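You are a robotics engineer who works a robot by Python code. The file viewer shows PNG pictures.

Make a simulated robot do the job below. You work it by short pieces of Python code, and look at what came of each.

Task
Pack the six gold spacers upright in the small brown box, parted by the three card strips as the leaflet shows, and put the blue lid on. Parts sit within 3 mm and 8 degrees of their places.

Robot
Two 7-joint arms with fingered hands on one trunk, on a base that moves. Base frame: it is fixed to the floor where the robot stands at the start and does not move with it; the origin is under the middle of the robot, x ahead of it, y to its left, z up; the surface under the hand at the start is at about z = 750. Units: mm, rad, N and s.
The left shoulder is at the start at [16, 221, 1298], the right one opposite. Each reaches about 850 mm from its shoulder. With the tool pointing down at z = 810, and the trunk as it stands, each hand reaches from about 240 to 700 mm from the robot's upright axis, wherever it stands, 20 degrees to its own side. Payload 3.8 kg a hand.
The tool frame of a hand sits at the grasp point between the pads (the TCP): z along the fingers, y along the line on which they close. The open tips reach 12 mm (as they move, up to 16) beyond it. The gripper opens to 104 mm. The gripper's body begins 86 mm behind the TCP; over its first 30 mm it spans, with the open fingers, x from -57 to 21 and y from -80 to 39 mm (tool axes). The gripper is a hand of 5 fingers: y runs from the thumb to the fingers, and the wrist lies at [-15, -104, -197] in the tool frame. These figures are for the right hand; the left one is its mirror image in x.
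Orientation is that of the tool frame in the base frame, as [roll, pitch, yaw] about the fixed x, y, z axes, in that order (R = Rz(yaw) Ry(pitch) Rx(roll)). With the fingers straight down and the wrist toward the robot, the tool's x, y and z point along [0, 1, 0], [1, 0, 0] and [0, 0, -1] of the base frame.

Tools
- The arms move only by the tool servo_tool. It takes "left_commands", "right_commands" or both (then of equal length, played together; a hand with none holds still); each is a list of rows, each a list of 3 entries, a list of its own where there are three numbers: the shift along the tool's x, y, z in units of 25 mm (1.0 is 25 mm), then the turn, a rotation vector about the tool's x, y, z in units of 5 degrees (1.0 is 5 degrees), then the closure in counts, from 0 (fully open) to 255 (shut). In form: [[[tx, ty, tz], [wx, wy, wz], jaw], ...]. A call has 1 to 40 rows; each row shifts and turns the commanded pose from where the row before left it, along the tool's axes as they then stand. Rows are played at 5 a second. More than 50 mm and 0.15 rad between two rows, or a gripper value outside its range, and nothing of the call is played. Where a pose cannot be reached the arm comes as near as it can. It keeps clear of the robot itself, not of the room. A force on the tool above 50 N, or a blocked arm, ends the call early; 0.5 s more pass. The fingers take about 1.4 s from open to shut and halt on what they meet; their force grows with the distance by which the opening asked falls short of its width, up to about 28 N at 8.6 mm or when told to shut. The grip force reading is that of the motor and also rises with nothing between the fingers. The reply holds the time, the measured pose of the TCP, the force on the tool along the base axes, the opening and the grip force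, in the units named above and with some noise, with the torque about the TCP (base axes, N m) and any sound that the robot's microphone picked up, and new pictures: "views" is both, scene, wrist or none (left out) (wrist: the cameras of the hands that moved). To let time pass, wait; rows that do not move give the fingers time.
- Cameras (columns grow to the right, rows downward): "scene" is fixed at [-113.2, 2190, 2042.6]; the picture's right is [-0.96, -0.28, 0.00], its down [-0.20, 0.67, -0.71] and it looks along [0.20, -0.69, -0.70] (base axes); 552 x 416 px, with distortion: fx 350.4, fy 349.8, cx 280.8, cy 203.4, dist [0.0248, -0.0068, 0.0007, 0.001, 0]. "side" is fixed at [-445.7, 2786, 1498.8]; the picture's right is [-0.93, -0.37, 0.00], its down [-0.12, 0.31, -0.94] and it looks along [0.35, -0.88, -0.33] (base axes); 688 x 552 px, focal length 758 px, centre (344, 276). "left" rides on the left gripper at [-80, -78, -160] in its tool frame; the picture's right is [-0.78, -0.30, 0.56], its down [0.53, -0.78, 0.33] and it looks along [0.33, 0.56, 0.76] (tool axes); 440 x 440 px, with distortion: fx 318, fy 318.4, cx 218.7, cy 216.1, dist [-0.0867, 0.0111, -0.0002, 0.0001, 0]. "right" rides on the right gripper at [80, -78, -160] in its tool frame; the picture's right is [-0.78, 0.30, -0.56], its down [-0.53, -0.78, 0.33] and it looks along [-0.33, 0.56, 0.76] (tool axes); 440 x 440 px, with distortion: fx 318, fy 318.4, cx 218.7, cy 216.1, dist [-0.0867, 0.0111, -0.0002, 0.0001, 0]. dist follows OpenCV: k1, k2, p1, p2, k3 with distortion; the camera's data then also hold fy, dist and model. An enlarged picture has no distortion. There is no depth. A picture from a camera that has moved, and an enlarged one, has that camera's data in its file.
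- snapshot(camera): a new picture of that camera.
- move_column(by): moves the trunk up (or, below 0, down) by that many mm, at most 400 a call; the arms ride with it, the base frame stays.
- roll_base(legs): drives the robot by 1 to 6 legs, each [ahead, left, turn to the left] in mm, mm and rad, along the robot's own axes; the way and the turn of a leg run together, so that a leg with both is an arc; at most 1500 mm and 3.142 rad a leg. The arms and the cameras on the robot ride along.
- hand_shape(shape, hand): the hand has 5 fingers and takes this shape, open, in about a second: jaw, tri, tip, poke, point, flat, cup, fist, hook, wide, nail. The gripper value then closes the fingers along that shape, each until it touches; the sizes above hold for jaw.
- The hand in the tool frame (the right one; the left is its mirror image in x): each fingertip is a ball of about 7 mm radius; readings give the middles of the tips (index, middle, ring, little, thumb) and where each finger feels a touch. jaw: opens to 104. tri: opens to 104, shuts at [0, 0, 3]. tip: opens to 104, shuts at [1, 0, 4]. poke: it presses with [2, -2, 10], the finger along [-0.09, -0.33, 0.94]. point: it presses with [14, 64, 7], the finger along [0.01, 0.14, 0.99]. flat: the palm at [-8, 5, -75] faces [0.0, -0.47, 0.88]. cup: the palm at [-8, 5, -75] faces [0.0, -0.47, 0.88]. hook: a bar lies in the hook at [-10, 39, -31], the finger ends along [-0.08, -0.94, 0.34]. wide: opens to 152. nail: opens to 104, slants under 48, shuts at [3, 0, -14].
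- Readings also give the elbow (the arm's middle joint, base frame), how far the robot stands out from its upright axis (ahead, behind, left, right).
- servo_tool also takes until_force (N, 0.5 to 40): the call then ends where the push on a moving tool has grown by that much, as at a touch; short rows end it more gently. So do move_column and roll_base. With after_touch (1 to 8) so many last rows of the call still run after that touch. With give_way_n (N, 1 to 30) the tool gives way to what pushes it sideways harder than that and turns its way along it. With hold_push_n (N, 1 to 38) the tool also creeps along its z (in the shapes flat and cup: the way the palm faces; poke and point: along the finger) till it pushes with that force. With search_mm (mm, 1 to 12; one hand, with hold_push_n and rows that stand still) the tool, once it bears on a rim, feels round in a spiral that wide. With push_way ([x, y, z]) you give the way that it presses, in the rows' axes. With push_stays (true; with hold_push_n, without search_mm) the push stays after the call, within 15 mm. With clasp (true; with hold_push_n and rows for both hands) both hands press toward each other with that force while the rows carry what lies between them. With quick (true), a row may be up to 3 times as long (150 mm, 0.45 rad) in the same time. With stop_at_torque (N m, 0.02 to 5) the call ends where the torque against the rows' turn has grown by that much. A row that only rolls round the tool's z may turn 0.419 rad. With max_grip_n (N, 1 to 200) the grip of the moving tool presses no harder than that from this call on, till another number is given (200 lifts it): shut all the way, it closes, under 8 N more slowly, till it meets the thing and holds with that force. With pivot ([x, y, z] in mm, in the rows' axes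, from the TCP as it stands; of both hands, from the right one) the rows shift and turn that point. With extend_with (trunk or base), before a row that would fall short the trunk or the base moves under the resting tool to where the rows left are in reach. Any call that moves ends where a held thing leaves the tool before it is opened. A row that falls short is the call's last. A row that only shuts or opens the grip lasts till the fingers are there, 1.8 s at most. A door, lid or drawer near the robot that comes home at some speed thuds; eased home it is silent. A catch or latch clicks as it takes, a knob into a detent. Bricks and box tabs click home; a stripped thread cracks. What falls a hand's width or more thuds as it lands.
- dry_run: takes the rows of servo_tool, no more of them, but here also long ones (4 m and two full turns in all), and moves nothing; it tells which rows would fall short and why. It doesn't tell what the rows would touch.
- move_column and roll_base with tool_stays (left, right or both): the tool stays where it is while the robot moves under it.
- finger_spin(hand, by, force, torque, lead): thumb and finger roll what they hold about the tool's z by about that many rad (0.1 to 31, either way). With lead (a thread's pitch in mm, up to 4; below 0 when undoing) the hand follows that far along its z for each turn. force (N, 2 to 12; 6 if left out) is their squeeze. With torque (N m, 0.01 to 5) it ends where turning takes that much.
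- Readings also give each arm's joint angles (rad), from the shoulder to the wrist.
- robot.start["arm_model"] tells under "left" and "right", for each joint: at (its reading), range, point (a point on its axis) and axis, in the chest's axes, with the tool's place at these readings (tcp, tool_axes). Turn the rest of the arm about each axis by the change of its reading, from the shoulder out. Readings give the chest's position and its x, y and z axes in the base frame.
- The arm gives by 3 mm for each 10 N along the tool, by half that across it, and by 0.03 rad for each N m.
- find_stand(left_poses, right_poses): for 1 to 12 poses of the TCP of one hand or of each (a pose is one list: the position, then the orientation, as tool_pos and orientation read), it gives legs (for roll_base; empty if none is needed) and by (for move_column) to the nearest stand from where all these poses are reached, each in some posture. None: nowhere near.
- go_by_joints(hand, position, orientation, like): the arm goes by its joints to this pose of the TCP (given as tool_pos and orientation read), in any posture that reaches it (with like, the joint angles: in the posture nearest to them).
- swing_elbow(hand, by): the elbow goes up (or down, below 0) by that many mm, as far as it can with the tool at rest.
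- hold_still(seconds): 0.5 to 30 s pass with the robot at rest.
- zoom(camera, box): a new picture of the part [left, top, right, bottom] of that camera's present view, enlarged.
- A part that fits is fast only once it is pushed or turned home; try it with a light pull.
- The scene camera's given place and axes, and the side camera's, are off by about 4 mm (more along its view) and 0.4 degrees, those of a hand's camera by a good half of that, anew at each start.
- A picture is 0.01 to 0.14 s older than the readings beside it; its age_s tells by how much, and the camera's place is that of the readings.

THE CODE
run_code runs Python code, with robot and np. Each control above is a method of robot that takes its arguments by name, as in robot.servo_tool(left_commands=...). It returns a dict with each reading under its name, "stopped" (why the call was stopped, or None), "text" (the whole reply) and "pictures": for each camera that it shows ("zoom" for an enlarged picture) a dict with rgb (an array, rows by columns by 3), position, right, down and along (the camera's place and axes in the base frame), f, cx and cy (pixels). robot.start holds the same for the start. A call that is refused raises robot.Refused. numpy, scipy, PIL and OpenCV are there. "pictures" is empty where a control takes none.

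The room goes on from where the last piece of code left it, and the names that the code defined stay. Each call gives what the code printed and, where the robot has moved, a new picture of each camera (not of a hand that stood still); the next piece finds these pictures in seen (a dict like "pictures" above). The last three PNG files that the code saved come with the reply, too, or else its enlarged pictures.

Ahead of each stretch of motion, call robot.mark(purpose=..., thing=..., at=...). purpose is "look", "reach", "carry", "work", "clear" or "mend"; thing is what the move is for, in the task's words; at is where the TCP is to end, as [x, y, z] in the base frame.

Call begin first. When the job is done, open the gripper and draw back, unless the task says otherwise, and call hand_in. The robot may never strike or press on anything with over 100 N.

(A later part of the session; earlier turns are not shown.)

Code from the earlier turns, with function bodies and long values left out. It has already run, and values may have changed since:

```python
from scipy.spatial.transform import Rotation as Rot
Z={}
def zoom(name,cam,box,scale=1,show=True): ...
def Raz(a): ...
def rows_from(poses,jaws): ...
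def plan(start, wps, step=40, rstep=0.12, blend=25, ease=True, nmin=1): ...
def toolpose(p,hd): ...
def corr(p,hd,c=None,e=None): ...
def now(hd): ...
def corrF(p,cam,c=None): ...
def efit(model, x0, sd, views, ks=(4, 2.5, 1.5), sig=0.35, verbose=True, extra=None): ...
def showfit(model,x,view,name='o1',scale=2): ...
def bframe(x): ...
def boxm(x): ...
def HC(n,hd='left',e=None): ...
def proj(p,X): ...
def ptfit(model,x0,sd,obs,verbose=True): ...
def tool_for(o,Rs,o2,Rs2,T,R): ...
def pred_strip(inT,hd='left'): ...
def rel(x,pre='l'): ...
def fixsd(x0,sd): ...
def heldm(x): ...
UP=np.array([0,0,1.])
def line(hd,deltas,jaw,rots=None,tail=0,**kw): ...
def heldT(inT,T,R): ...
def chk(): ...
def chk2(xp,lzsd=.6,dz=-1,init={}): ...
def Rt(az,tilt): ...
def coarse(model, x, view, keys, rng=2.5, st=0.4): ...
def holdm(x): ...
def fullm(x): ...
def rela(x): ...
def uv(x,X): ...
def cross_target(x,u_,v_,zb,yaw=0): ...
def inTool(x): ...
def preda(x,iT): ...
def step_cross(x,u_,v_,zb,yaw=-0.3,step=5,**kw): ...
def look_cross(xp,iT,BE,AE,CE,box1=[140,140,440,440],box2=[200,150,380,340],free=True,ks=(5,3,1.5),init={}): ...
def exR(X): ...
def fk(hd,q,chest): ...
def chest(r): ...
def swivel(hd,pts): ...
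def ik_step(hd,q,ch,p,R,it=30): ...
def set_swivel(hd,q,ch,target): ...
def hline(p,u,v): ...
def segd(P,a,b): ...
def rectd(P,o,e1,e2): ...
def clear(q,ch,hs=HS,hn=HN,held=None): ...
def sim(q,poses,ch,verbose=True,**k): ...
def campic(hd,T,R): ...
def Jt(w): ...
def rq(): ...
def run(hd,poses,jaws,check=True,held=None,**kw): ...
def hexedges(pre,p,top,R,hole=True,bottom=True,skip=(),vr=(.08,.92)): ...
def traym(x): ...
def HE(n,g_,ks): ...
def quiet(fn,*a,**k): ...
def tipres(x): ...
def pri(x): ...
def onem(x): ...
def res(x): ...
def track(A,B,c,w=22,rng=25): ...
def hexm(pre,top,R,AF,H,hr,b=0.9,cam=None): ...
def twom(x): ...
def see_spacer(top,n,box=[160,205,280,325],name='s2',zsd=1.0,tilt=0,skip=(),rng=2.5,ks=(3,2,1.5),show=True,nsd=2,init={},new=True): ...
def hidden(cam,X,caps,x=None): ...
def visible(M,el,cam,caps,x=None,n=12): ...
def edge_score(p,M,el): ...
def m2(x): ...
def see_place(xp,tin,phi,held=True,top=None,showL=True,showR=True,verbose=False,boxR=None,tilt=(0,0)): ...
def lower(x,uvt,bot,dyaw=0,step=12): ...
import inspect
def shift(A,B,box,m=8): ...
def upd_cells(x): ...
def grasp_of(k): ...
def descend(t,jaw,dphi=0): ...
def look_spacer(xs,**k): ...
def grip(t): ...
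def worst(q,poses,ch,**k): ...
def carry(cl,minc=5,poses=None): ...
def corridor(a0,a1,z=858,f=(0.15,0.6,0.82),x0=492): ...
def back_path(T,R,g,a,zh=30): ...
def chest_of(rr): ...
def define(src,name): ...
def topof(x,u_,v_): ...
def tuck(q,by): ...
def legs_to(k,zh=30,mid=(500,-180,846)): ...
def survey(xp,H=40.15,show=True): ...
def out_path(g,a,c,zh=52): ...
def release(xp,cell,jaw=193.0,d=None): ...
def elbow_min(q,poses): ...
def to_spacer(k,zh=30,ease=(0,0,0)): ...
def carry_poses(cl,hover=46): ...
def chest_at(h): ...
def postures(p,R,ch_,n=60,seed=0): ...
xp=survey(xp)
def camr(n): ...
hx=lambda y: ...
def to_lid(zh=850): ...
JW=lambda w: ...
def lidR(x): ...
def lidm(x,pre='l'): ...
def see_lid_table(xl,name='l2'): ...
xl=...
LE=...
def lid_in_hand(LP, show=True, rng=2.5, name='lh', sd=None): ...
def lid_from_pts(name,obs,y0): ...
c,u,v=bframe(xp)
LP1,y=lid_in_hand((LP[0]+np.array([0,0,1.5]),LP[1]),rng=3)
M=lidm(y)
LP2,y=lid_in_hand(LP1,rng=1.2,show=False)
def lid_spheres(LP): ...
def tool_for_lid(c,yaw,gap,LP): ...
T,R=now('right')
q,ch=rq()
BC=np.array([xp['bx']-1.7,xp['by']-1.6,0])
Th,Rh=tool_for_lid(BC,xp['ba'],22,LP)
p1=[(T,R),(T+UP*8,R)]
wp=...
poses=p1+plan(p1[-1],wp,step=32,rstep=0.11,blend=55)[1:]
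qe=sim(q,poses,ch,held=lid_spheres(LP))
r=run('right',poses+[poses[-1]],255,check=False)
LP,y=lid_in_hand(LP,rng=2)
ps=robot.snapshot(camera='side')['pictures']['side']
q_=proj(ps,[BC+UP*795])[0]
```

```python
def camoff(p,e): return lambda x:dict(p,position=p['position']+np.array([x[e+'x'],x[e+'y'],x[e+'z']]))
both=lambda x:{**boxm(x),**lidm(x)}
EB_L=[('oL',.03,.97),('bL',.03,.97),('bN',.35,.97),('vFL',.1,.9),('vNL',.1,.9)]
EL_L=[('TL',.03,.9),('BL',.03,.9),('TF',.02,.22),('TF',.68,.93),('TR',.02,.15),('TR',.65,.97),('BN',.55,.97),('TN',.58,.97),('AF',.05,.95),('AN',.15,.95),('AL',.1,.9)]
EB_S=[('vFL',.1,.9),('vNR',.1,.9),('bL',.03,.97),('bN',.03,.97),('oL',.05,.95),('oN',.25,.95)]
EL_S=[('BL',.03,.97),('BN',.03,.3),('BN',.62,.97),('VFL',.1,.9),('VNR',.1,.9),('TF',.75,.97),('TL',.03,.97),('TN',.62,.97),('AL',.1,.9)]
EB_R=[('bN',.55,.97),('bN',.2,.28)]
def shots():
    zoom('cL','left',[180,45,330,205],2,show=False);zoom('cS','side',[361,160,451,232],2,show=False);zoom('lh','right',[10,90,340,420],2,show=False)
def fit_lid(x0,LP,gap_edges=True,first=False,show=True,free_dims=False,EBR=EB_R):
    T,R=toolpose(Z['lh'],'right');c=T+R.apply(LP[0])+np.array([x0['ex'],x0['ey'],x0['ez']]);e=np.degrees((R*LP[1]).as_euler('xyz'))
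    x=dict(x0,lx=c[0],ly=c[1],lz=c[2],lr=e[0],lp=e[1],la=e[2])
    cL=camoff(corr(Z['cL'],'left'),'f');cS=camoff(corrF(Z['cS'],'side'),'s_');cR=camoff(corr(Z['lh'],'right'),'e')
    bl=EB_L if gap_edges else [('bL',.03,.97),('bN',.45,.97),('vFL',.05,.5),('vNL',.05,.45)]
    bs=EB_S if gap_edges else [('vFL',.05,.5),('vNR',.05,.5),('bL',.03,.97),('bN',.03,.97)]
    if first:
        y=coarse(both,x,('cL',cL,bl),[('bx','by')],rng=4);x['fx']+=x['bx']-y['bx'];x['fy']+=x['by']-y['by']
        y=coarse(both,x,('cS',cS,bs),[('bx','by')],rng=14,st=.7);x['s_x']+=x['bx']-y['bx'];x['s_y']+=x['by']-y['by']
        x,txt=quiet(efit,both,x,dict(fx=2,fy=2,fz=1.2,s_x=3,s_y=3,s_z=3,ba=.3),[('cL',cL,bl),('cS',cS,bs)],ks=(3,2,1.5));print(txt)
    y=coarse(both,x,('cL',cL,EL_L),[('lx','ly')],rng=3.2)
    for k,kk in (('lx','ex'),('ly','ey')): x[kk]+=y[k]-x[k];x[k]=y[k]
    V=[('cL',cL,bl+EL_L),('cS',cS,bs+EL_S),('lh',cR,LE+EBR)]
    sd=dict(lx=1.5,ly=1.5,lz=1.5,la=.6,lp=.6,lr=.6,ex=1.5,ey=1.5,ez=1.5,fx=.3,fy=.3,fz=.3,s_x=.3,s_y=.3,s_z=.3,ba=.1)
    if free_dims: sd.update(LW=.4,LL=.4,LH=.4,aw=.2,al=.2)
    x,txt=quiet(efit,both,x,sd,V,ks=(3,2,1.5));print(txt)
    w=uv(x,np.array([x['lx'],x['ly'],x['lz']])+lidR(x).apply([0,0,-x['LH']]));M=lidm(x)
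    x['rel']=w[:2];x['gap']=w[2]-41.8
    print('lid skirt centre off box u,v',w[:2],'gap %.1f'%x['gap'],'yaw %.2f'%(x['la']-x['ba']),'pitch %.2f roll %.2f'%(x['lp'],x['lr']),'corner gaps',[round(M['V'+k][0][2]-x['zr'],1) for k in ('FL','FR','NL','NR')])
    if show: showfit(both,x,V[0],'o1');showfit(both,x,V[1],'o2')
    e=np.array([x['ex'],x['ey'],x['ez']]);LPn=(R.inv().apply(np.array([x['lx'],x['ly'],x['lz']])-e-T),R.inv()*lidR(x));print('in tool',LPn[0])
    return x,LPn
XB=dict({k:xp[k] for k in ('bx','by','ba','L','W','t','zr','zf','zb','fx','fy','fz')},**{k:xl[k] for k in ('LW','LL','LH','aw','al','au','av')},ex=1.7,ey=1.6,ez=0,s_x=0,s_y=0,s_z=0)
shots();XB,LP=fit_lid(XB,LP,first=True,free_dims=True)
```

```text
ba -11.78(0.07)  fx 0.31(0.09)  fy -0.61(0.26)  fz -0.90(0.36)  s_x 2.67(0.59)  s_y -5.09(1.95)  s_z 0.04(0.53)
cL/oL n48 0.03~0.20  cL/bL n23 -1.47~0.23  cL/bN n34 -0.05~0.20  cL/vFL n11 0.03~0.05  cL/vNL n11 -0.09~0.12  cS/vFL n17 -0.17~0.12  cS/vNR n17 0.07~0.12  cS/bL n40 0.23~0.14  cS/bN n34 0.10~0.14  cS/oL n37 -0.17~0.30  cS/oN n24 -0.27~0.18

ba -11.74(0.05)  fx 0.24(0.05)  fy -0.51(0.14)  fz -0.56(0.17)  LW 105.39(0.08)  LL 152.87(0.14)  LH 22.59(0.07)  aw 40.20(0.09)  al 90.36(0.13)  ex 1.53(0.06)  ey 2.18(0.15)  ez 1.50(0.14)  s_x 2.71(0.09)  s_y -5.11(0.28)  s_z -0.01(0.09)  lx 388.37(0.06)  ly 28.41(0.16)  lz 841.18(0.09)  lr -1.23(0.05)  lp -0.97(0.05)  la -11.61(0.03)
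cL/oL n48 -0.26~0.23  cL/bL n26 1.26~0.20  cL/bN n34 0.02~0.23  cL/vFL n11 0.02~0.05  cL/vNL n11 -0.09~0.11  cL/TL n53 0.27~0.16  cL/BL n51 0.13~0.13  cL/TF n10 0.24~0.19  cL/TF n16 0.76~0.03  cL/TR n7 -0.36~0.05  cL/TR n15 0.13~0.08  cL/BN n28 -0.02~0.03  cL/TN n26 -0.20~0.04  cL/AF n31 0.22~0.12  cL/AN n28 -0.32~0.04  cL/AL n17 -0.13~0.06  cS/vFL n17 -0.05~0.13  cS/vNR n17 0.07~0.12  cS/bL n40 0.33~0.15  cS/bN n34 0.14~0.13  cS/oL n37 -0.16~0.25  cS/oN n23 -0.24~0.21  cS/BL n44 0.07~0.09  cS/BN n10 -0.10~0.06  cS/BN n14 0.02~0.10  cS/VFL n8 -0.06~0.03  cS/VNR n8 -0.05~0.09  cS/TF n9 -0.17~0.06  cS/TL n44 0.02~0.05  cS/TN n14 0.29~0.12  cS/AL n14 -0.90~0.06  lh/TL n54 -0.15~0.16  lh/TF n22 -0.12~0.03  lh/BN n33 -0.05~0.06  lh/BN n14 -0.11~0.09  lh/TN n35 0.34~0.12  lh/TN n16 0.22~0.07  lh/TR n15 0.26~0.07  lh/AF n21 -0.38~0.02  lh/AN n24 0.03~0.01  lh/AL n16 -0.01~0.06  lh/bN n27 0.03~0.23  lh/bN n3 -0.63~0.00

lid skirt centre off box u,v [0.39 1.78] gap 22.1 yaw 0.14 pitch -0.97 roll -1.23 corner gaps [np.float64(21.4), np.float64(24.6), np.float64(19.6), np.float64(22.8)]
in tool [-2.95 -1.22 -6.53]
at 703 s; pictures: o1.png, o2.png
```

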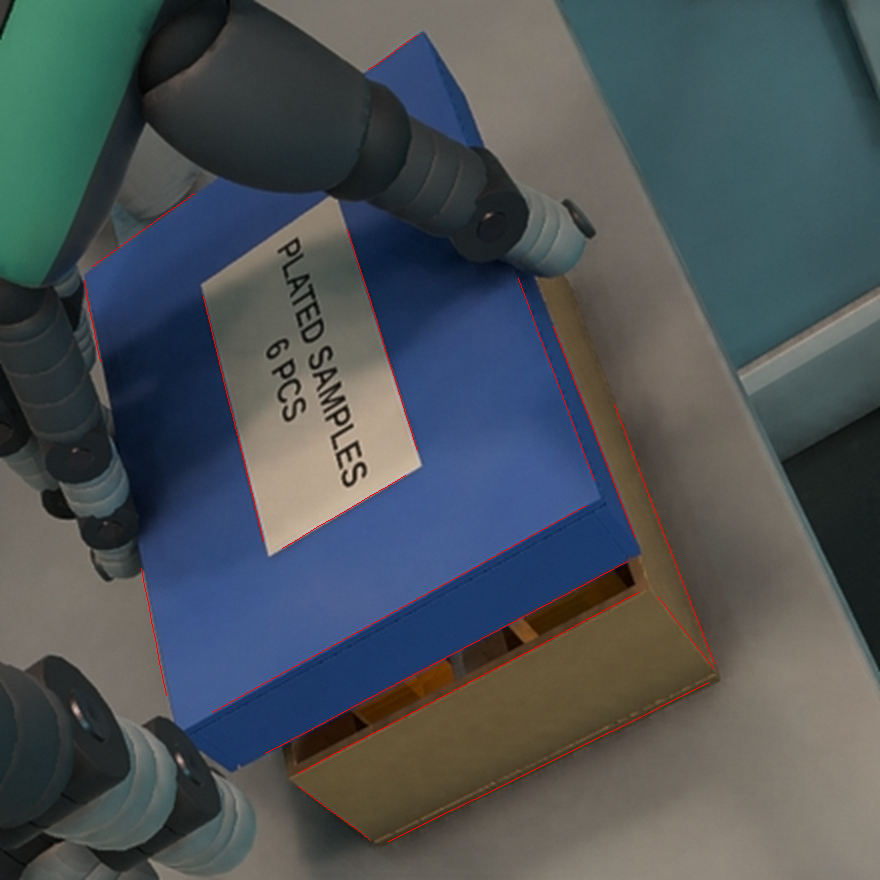

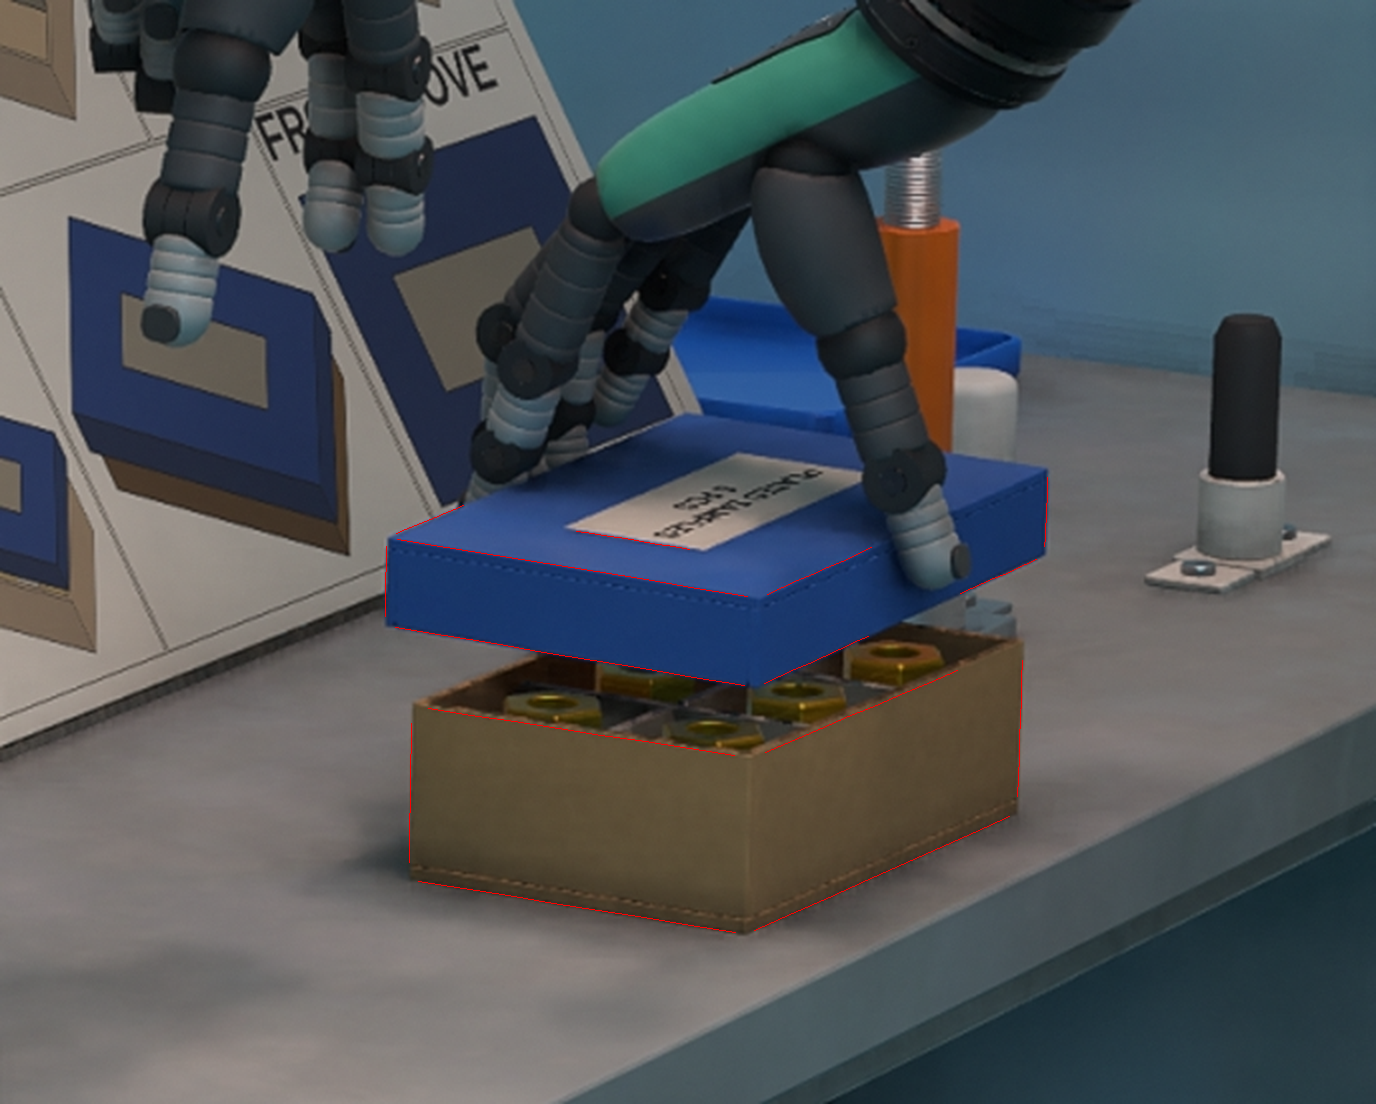

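```python
for i in range(5): zoom('w%d'%i,'right',[10,90,340,420],2,show=False)
for i in range(5):
    name='w%d'%i;T,R=toolpose(Z[name],'right');c=T+R.apply(LP[0]);e=np.degrees((R*LP[1]).as_euler('xyz'))
    y=dict(XB,lx=c[0],ly=c[1],lz=c[2],lr=e[0],lp=e[1],la=e[2]);v=(name,HC(name,'right'),LE)
    y,txt=quiet(efit,lidm,y,dict(lx=1.5,ly=1.5,lz=1.5,la=1.5,lp=1.5,lr=1.5),[v],ks=(4,2,1.5))
    print(Z[name].get('t'),R.inv().apply(np.array([y['lx'],y['ly'],y['lz']])-T),np.degrees((Raz(0)*R.inv()*lidR(y)).as_rotvec()))
```

```text
None [-3.05 -1.31 -6.43] [-1.88 -1.42 -0.94]
None [-3.05 -1.31 -6.43] [-1.88 -1.42 -0.94]
None [-3.05 -1.31 -6.43] [-1.88 -1.42 -0.94]
None [-3.05 -1.31 -6.43] [-1.88 -1.42 -0.94]
None [-2.93 -1.33 -6.46] [-1.74 -1.32 -1.11]
at 707 s; pictures: 977_zoom.png, 978_zoom.png, 979_zoom.png
```

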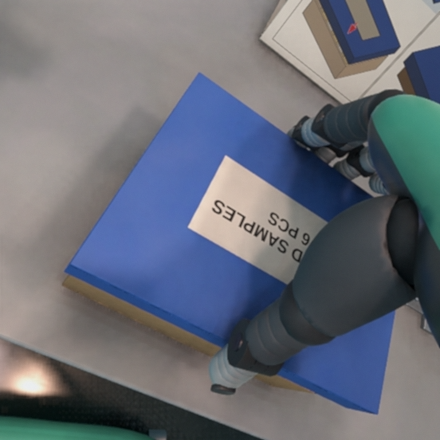

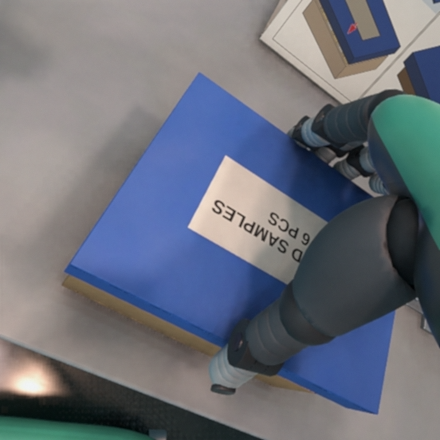

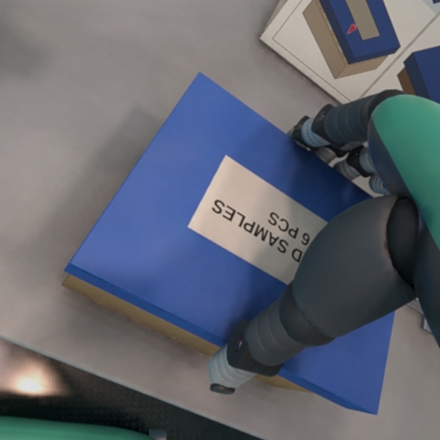

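```python
def lid_move(x,gap,off=(0,0),step=10,level=1.0,**kw):
    T,R=now('right');e=np.array([x['ex'],x['ey'],x['ez']]);c,u,v=bframe(x)
    sk=np.array([x['lx'],x['ly'],x['lz']])+lidR(x).apply([0,0,-x['LH']]);tgt=c+u*off[0]+v*off[1]+UP*(x['zr']+gap)
    D=Rot.from_euler('z',np.radians(x['ba']))*lidR(x).inv()
    Tq,_=toolpose(Z['lh'],'right');arm=Tq+e-sk
    d=(tgt+D.apply(arm))-(Tq+e);Rn=D*R
    wp=[(T+d*np.array([1,1,.4]),Rn),(T+d,Rn)] if abs(d[2])>8 else [(T+d,Rn)]
    poses=plan((T,R),wp,step=step,blend=4,nmin=1);print('shift',d,'turn',np.degrees(D.as_rotvec()))
    return run('right',poses+[poses[-1]],255,check=False,**kw)
r=lid_move(XB,3.2,until_force=3)
shots();XB,LP=fit_lid(XB,LP,gap_edges=False,EBR=[])
```

```text
shift [ -0.54  -2.06 -18.85] turn [ 1.4   0.7  -0.13]
t 710.8 stopped None pos [386.2, 25.6, 815.8] az -10.60 z-axis [-1.08  2.18] F [0.6, 0.2, -0.7] w 103.9 grip 3.9 elbow [79.9, -233.1, 1012.8]
right now [386.83  25.08 815.09] az -10.63 zaxis [-0.97  2.17]
[7.0, 61.1, 1.3] [1.2, -60.9, 0.9] [[6.5, 52.7, -4.4], [-10.7, 51.7, 4.3], [-28.5, 51.0, -0.5], None, [0.9, -53.7, -3.6]]
ba -11.75(0.05)  fx 0.33(0.06)  fy -0.75(0.17)  fz -0.41(0.18)  ex 1.10(0.08)  ey 1.79(0.22)  ez 0.92(0.17)  s_x 2.65(0.09)  s_y -5.14(0.27)  s_z 0.15(0.10)  lx 386.18(0.07)  ly 24.21(0.21)  lz 823.06(0.11)  lr -0.27(0.06)  lp -0.03(0.06)  la -11.98(0.03)
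cL/bL n44 0.98~0.17  cL/bN n29 -0.24~0.19  cL/vFL n6 0.04~0.05  cL/vNL n5 0.04~0.13  cL/TL n51 -0.54~0.19  cL/BL n49 0.25~0.11  cL/TF n8 -1.07~0.39  cL/TF n15 0.47~0.17  cL/TR n9 -0.17~0.21  cL/BN n27 -0.04~0.14  cL/TN n25 -0.08~0.12  cL/AF n30 0.92~0.32  cL/AN n27 0.15~0.25  cL/AL n17 -0.01~0.07  cS/vFL n9 -0.17~0.15  cS/vNR n9 -0.02~0.09  cS/bL n40 -0.07~0.13  cS/bN n34 0.07~0.17  cS/BL n43 0.06~0.26  cS/BN n14 0.44~0.35  cS/VFL n8 0.08~0.08  cS/VNR n8 0.25~0.13  cS/TF n9 -1.12~0.40  cS/TL n43 -0.17~0.30  cS/TN n14 0.54~0.34  cS/AL n14 -0.11~0.09  lh/TL n54 0.19~0.07  lh/TF n22 0.12~0.22  lh/BN n33 -0.04~0.07  lh/BN n14 0.03~0.04  lh/TN n35 -0.01~0.14  lh/TN n16 0.01~0.10  lh/AF n21 0.01~0.14  lh/AN n24 0.03~0.08  lh/AL n16 -0.15~0.04

lid skirt centre off box u,v [-1.27 -2.41] gap 4.0 yaw -0.23 pitch -0.03 roll -0.27 corner gaps [np.float64(3.6), np.float64(4.4), np.float64(3.6), np.float64(4.3)]
in tool [-2.83 -1.39 -7.03]
at 713 s; pictures: scene, right, side, o1.png, o2.png
```

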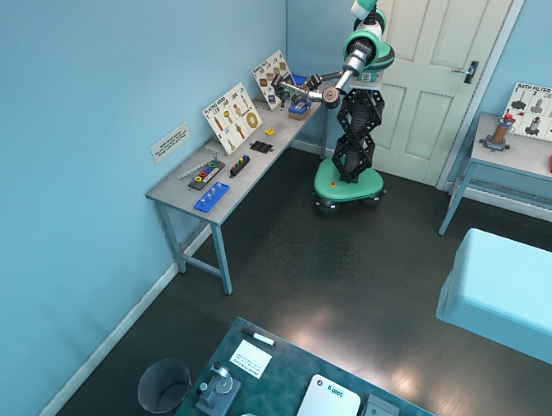

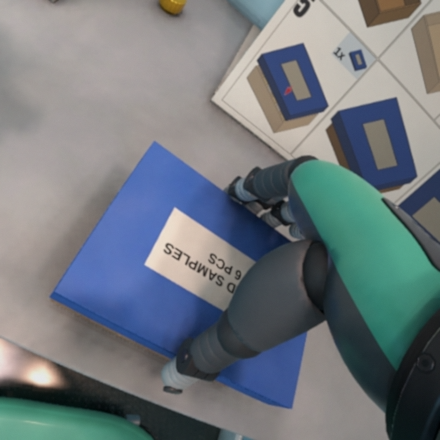

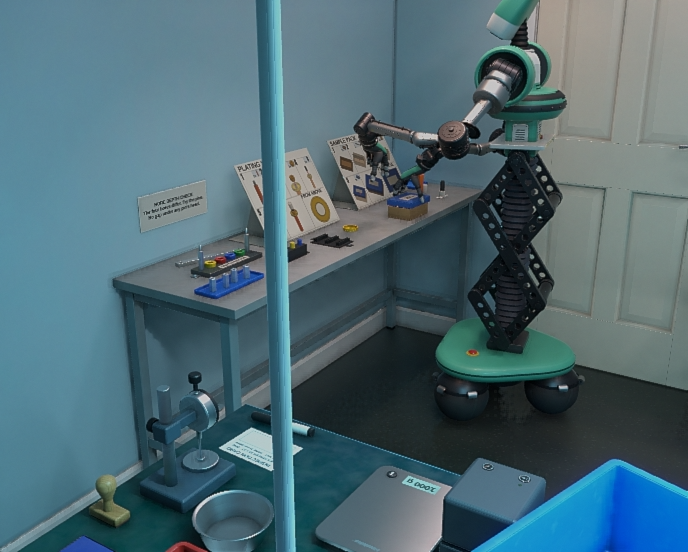

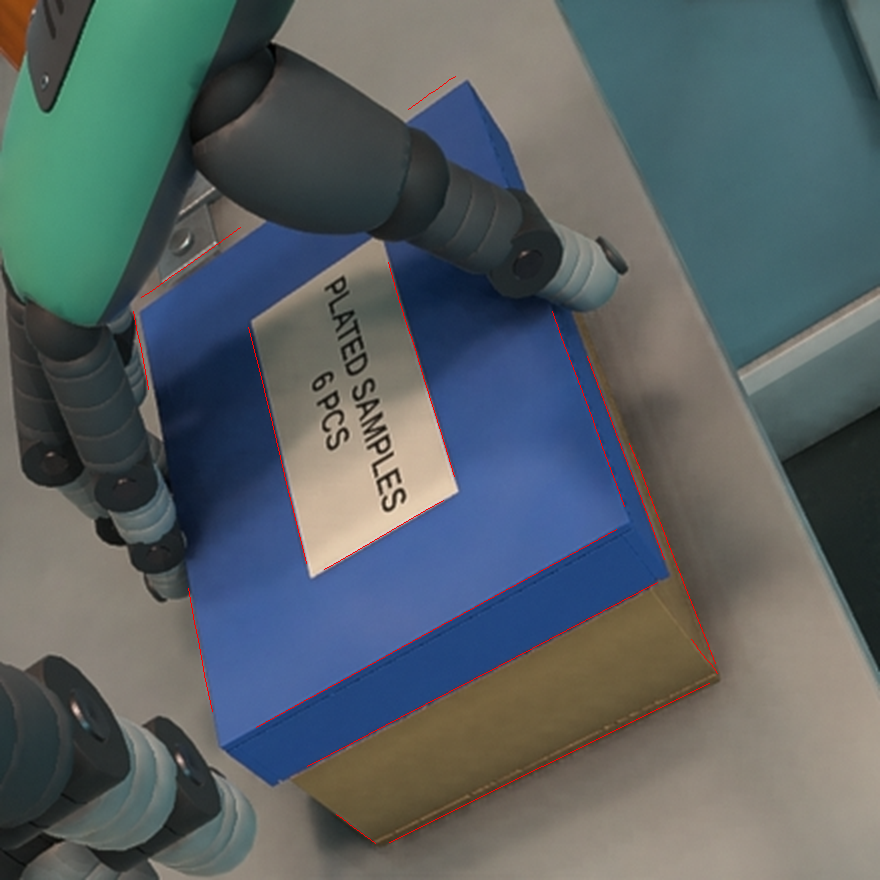

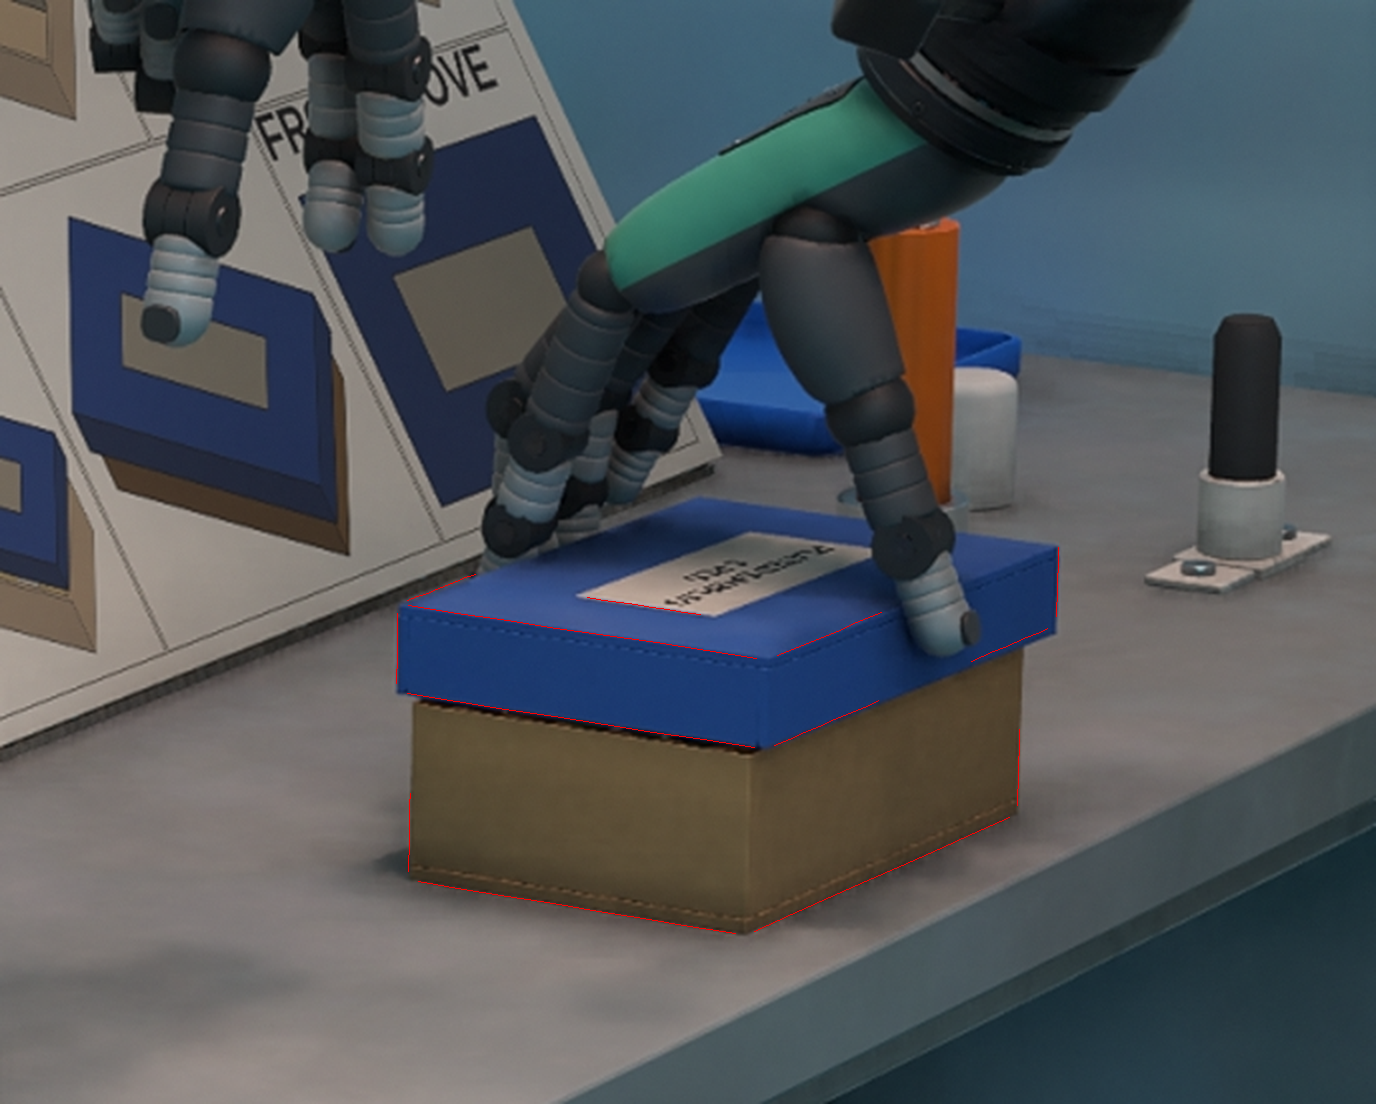

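```python
src=inspect.getsource(fit_lid)
src=src.replace("    V=[('cL',cL,bl+EL_L)","""    f=edge_score(cL(x),None,EL_L);best=(-1,x)
    for dr in np.arange(-2.1,2.2,.35):
        for da in (-.8,-.4,0,.4,.8):
            for dy in (-1.2,-.6,0,.6,1.2):
                y=dict(x,lr=x['lr']+dr,la=x['la']+da,ly=x['ly']+dy);s_=f(lidm(y))
                if s_>best[0]: best=(s_,y)
    x['ey']+=best[1]['ly']-x['ly'];x=dict(best[1],ey=x['ey'])
    V=[('cL',cL,bl+EL_L)""").replace("lp=.6,lr=.6,ex","lp=1,lr=1,ex").replace("sd,V,ks=(3,2,1.5));print(txt)","sd,V,ks=(4,3,2,1.5));print(txt)")
define(src,'fit_lid')
shots();XB2,LP2=fit_lid(XB,LP,gap_edges=False,EBR=[])
```

```text
ba -11.74(0.05)  fx 0.33(0.06)  fy -0.85(0.14)  fz -0.00(0.16)  ex 1.21(0.08)  ey 1.04(0.17)  ez 0.28(0.14)  s_x 2.67(0.09)  s_y -5.16(0.27)  s_z 0.14(0.10)  lx 386.51(0.07)  ly 23.35(0.17)  lz 821.65(0.09)  lr 0.68(0.04)  lp 0.13(0.04)  la -11.78(0.03)
cL/bL n44 0.35~0.17  cL/bN n29 -0.42~0.20  cL/vFL n6 -0.02~0.05  cL/vNL n5 0.01~0.01  cL/TL n51 -0.06~0.02  cL/BL n49 0.07~0.33  cL/TF n9 0.31~0.04  cL/TF n15 -0.23~0.06  cL/TR n7 0.08~0.01  cL/TR n15 0.13~0.03  cL/BN n26 0.09~0.10  cL/TN n25 0.14~0.05  cL/AF n29 0.04~0.09  cL/AN n27 -0.20~0.09  cL/AL n17 -0.52~0.01  cS/vFL n9 -0.15~0.15  cS/vNR n9 -0.01~0.08  cS/bL n40 -0.06~0.13  cS/bN n34 0.10~0.15  cS/BL n43 0.26~0.12  cS/BN n10 -0.52~0.07  cS/BN n13 -0.03~0.07  cS/VFL n8 0.14~0.13  cS/VNR n8 -0.15~0.09  cS/TF n6 -0.10~0.09  cS/TL n43 0.33~0.12  cS/TN n13 0.15~0.08  cS/AL n14 -0.84~0.10  lh/TL n54 0.16~0.07  lh/TF n22 0.24~0.08  lh/BN n33 -0.05~0.06  lh/BN n14 -0.13~0.07  lh/TN n35 0.33~0.13  lh/TN n16 -0.07~0.20  lh/TR n15 0.01~0.07  lh/AF n21 -0.28~0.07  lh/AN n24 -0.02~0.05  lh/AL n16 -0.11~0.04

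lid skirt centre off box u,v [-0.84 -2.81] gap 2.6 yaw -0.03 pitch 0.13 roll 0.68 corner gaps [np.float64(3.3), np.float64(1.5), np.float64(3.6), np.float64(1.8)]
in tool [-2.91 -1.14 -6.36]
at 716 s; pictures: o1.png, o2.png
```

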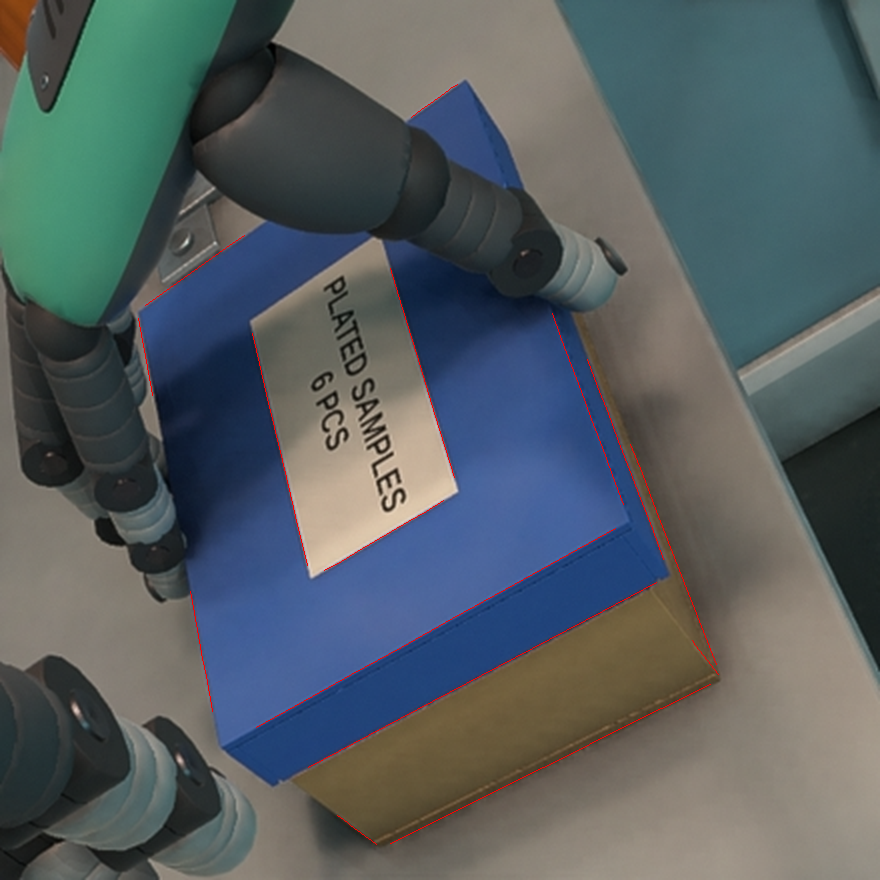

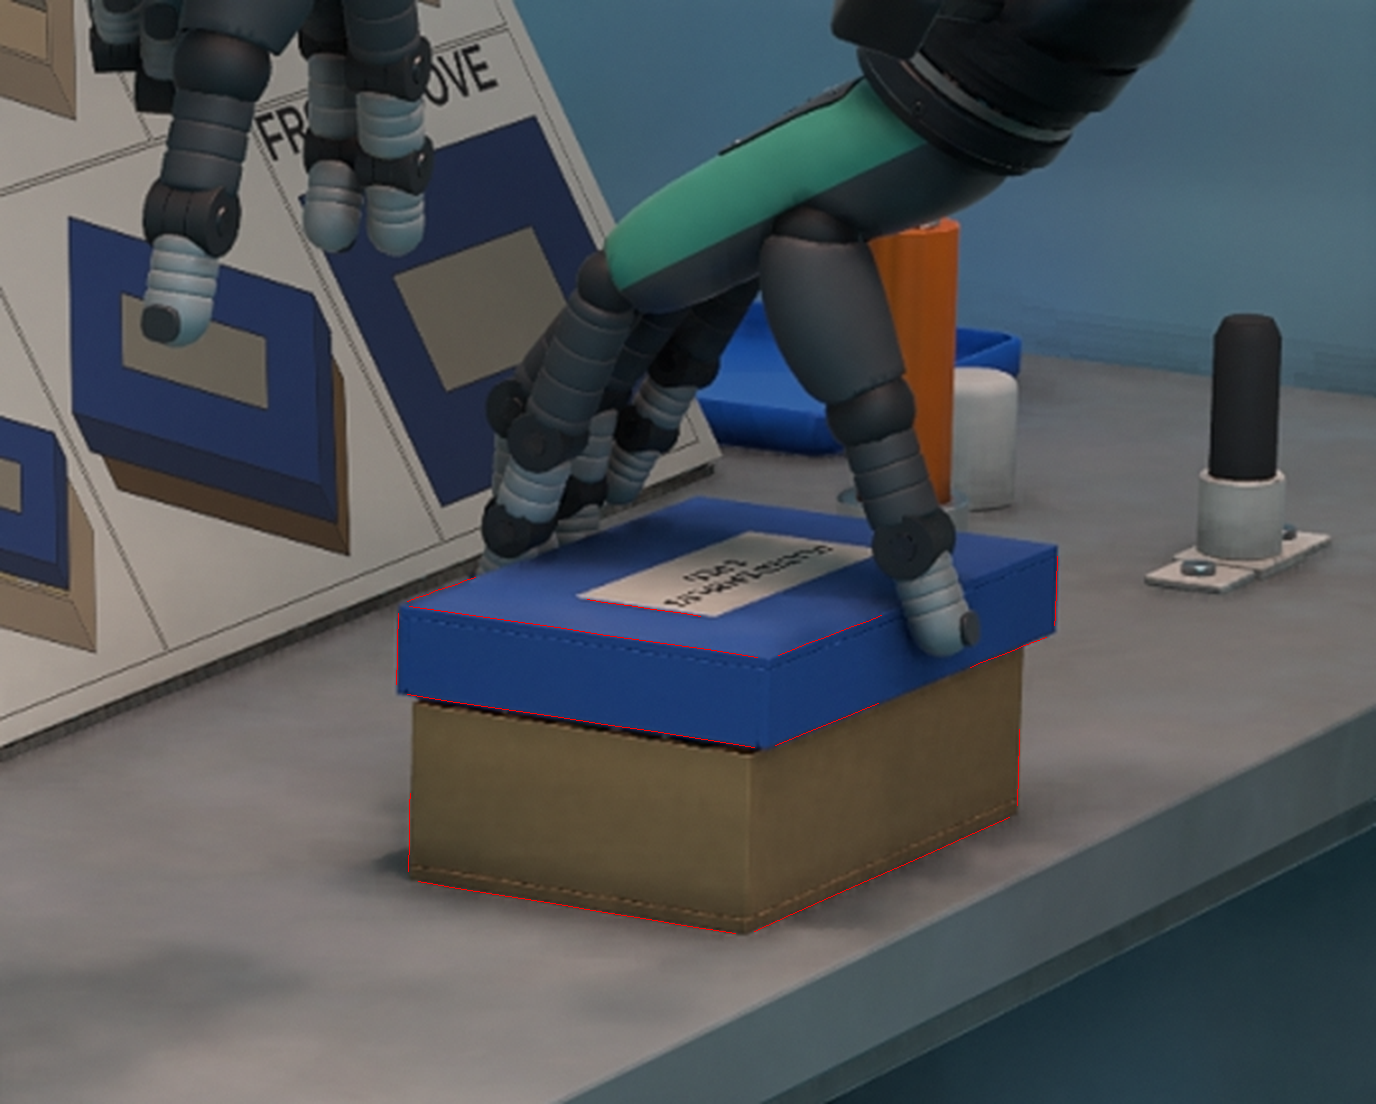

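```python
src=inspect.getsource(fit_lid).replace("[('bL',.03,.97),('bN',.45,.97),('vFL',.05,.5),('vNL',.05,.45)]","[('vFL',.05,.5),('vNL',.05,.45)]").replace("fx=.3,fy=.3,fz=.3,s_x=.3,s_y=.3,s_z=.3,ba=.1)","ba=.03)")
define(src,'fit_lid')
CAMS=dict(fx=0.24,fy=-0.47,fz=-0.62,s_x=2.71,s_y=-5.11,s_z=0.0,ba=-11.75)
XB,LP=fit_lid(dict(XB2,**CAMS),LP2,gap_edges=False,EBR=[],show=False)
```

```text
ba -11.74(0.03)  ex 1.08(0.05)  ey 1.88(0.10)  ez 0.07(0.12)  lx 386.36(0.03)  ly 24.21(0.08)  lz 821.51(0.06)  lr 0.78(0.03)  lp 0.20(0.04)  la -11.78(0.03)
cL/vFL n6 0.08~0.04  cL/vNL n5 -0.11~0.11  cL/TL n51 0.03~0.02  cL/BL n49 0.03~0.38  cL/TF n9 0.34~0.04  cL/TF n15 0.00~0.04  cL/TR n7 0.16~0.02  cL/TR n15 0.07~0.03  cL/BN n26 -0.08~0.09  cL/TN n25 0.03~0.05  cL/AF n29 0.12~0.05  cL/AN n27 -0.20~0.07  cL/AL n17 -0.39~0.02  cS/vFL n9 -0.02~0.16  cS/vNR n9 0.09~0.08  cS/bL n40 0.24~0.14  cS/bN n34 0.29~0.16  cS/BL n43 0.14~0.08  cS/BN n10 -0.91~0.11  cS/BN n13 -0.11~0.15  cS/VFL n8 0.00~0.13  cS/VNR n8 -0.20~0.09  cS/TF n6 -0.33~0.17  cS/TL n43 0.17~0.07  cS/TN n13 0.08~0.13  cS/AL n14 -1.08~0.09  lh/TL n54 0.13~0.08  lh/TF n22 0.34~0.10  lh/BN n33 -0.09~0.05  lh/BN n14 -0.22~0.07  lh/TN n35 0.38~0.12  lh/TN n16 -0.12~0.21  lh/TR n15 -0.05~0.08  lh/AF n21 -0.22~0.09  lh/AN n24 0.05~0.07  lh/AL n16 -0.05~0.04

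lid skirt centre off box u,v [-1.18 -1.96] gap 2.4 yaw -0.04 pitch 0.20 roll 0.78 corner gaps [np.float64(3.3), np.float64(1.2), np.float64(3.7), np.float64(1.6)]
in tool [-2.9  -1.16 -6.44]
at 716 s; pictures: none, as the robot has not moved
```

```python
r=lid_move(XB,2.2,off=(-0.1,-0.2),until_force=3)
shots();XB,LP=fit_lid(XB,LP,gap_edges=False,EBR=[])
```

```text
shift [ 1.41  1.73 -0.27] turn [-0.81 -0.03  0.04]
t 719.3 stopped None pos [388.9, 27.2, 814.6] az -10.62 z-axis [-0.93  1.46] F [0.2, 0.5, -0.7] w 104.0 grip 4.2 elbow [78.5, -229.4, 1013.8]
right now [388.81  27.38 816.05] az -10.64 zaxis [-0.73  1.5 ]
[5.7, 61.5, 2.2] [0.0, -60.8, 0.9] [[7.0, 53.0, -6.3], [-11.2, 53.1, 3.5], [-28.2, 51.4, 1.3], None, [0.2, -53.6, -3.6]]
ba -11.73(0.03)  ex 0.53(0.05)  ey 1.74(0.09)  ez -0.82(0.12)  lx 387.84(0.03)  ly 26.17(0.08)  lz 821.54(0.06)  lr 0.16(0.03)  lp -0.17(0.05)  la -11.77(0.03)
cL/vFL n6 0.14~0.03  cL/vNL n5 -0.04~0.20  cL/TL n51 0.14~0.03  cL/BL n49 -0.00~0.05  cL/TF n9 0.34~0.04  cL/TF n15 0.04~0.07  cL/TR n7 0.14~0.02  cL/TR n15 0.11~0.03  cL/BN n27 -0.14~0.08  cL/TN n25 -0.06~0.08  cL/AF n30 0.08~0.06  cL/AN n27 -0.23~0.07  cL/AL n17 -0.26~0.01  cS/vFL n9 0.01~0.13  cS/vNR n9 0.06~0.07  cS/bL n40 0.24~0.16  cS/bN n34 0.24~0.13  cS/BL n43 -0.21~0.11  cS/BN n10 -0.85~0.15  cS/BN n14 0.06~0.19  cS/VFL n8 -0.17~0.09  cS/VNR n8 -0.20~0.16  cS/TF n6 -0.40~0.38  cS/TL n44 0.37~0.09  cS/TN n14 0.16~0.22  cS/AL n14 -0.86~0.03  lh/TL n54 0.14~0.09  lh/TF n22 0.32~0.09  lh/BN n33 -0.11~0.05  lh/BN n14 -0.23~0.06  lh/TN n35 0.37~0.07  lh/TN n16 -0.01~0.21  lh/TR n15 -0.07~0.08  lh/AF n21 -0.22~0.08  lh/AN n24 0.06~0.07  lh/AL n16 -0.04~0.03

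lid skirt centre off box u,v [0.01 0.02] gap 2.5 yaw -0.04 pitch -0.17 roll 0.16 corner gaps [np.float64(2.8), np.float64(2.4), np.float64(2.5), np.float64(2.1)]
in tool [-2.9  -1.15 -6.43]
at 722 s; pictures: scene, side, o1.png, o2.png
```

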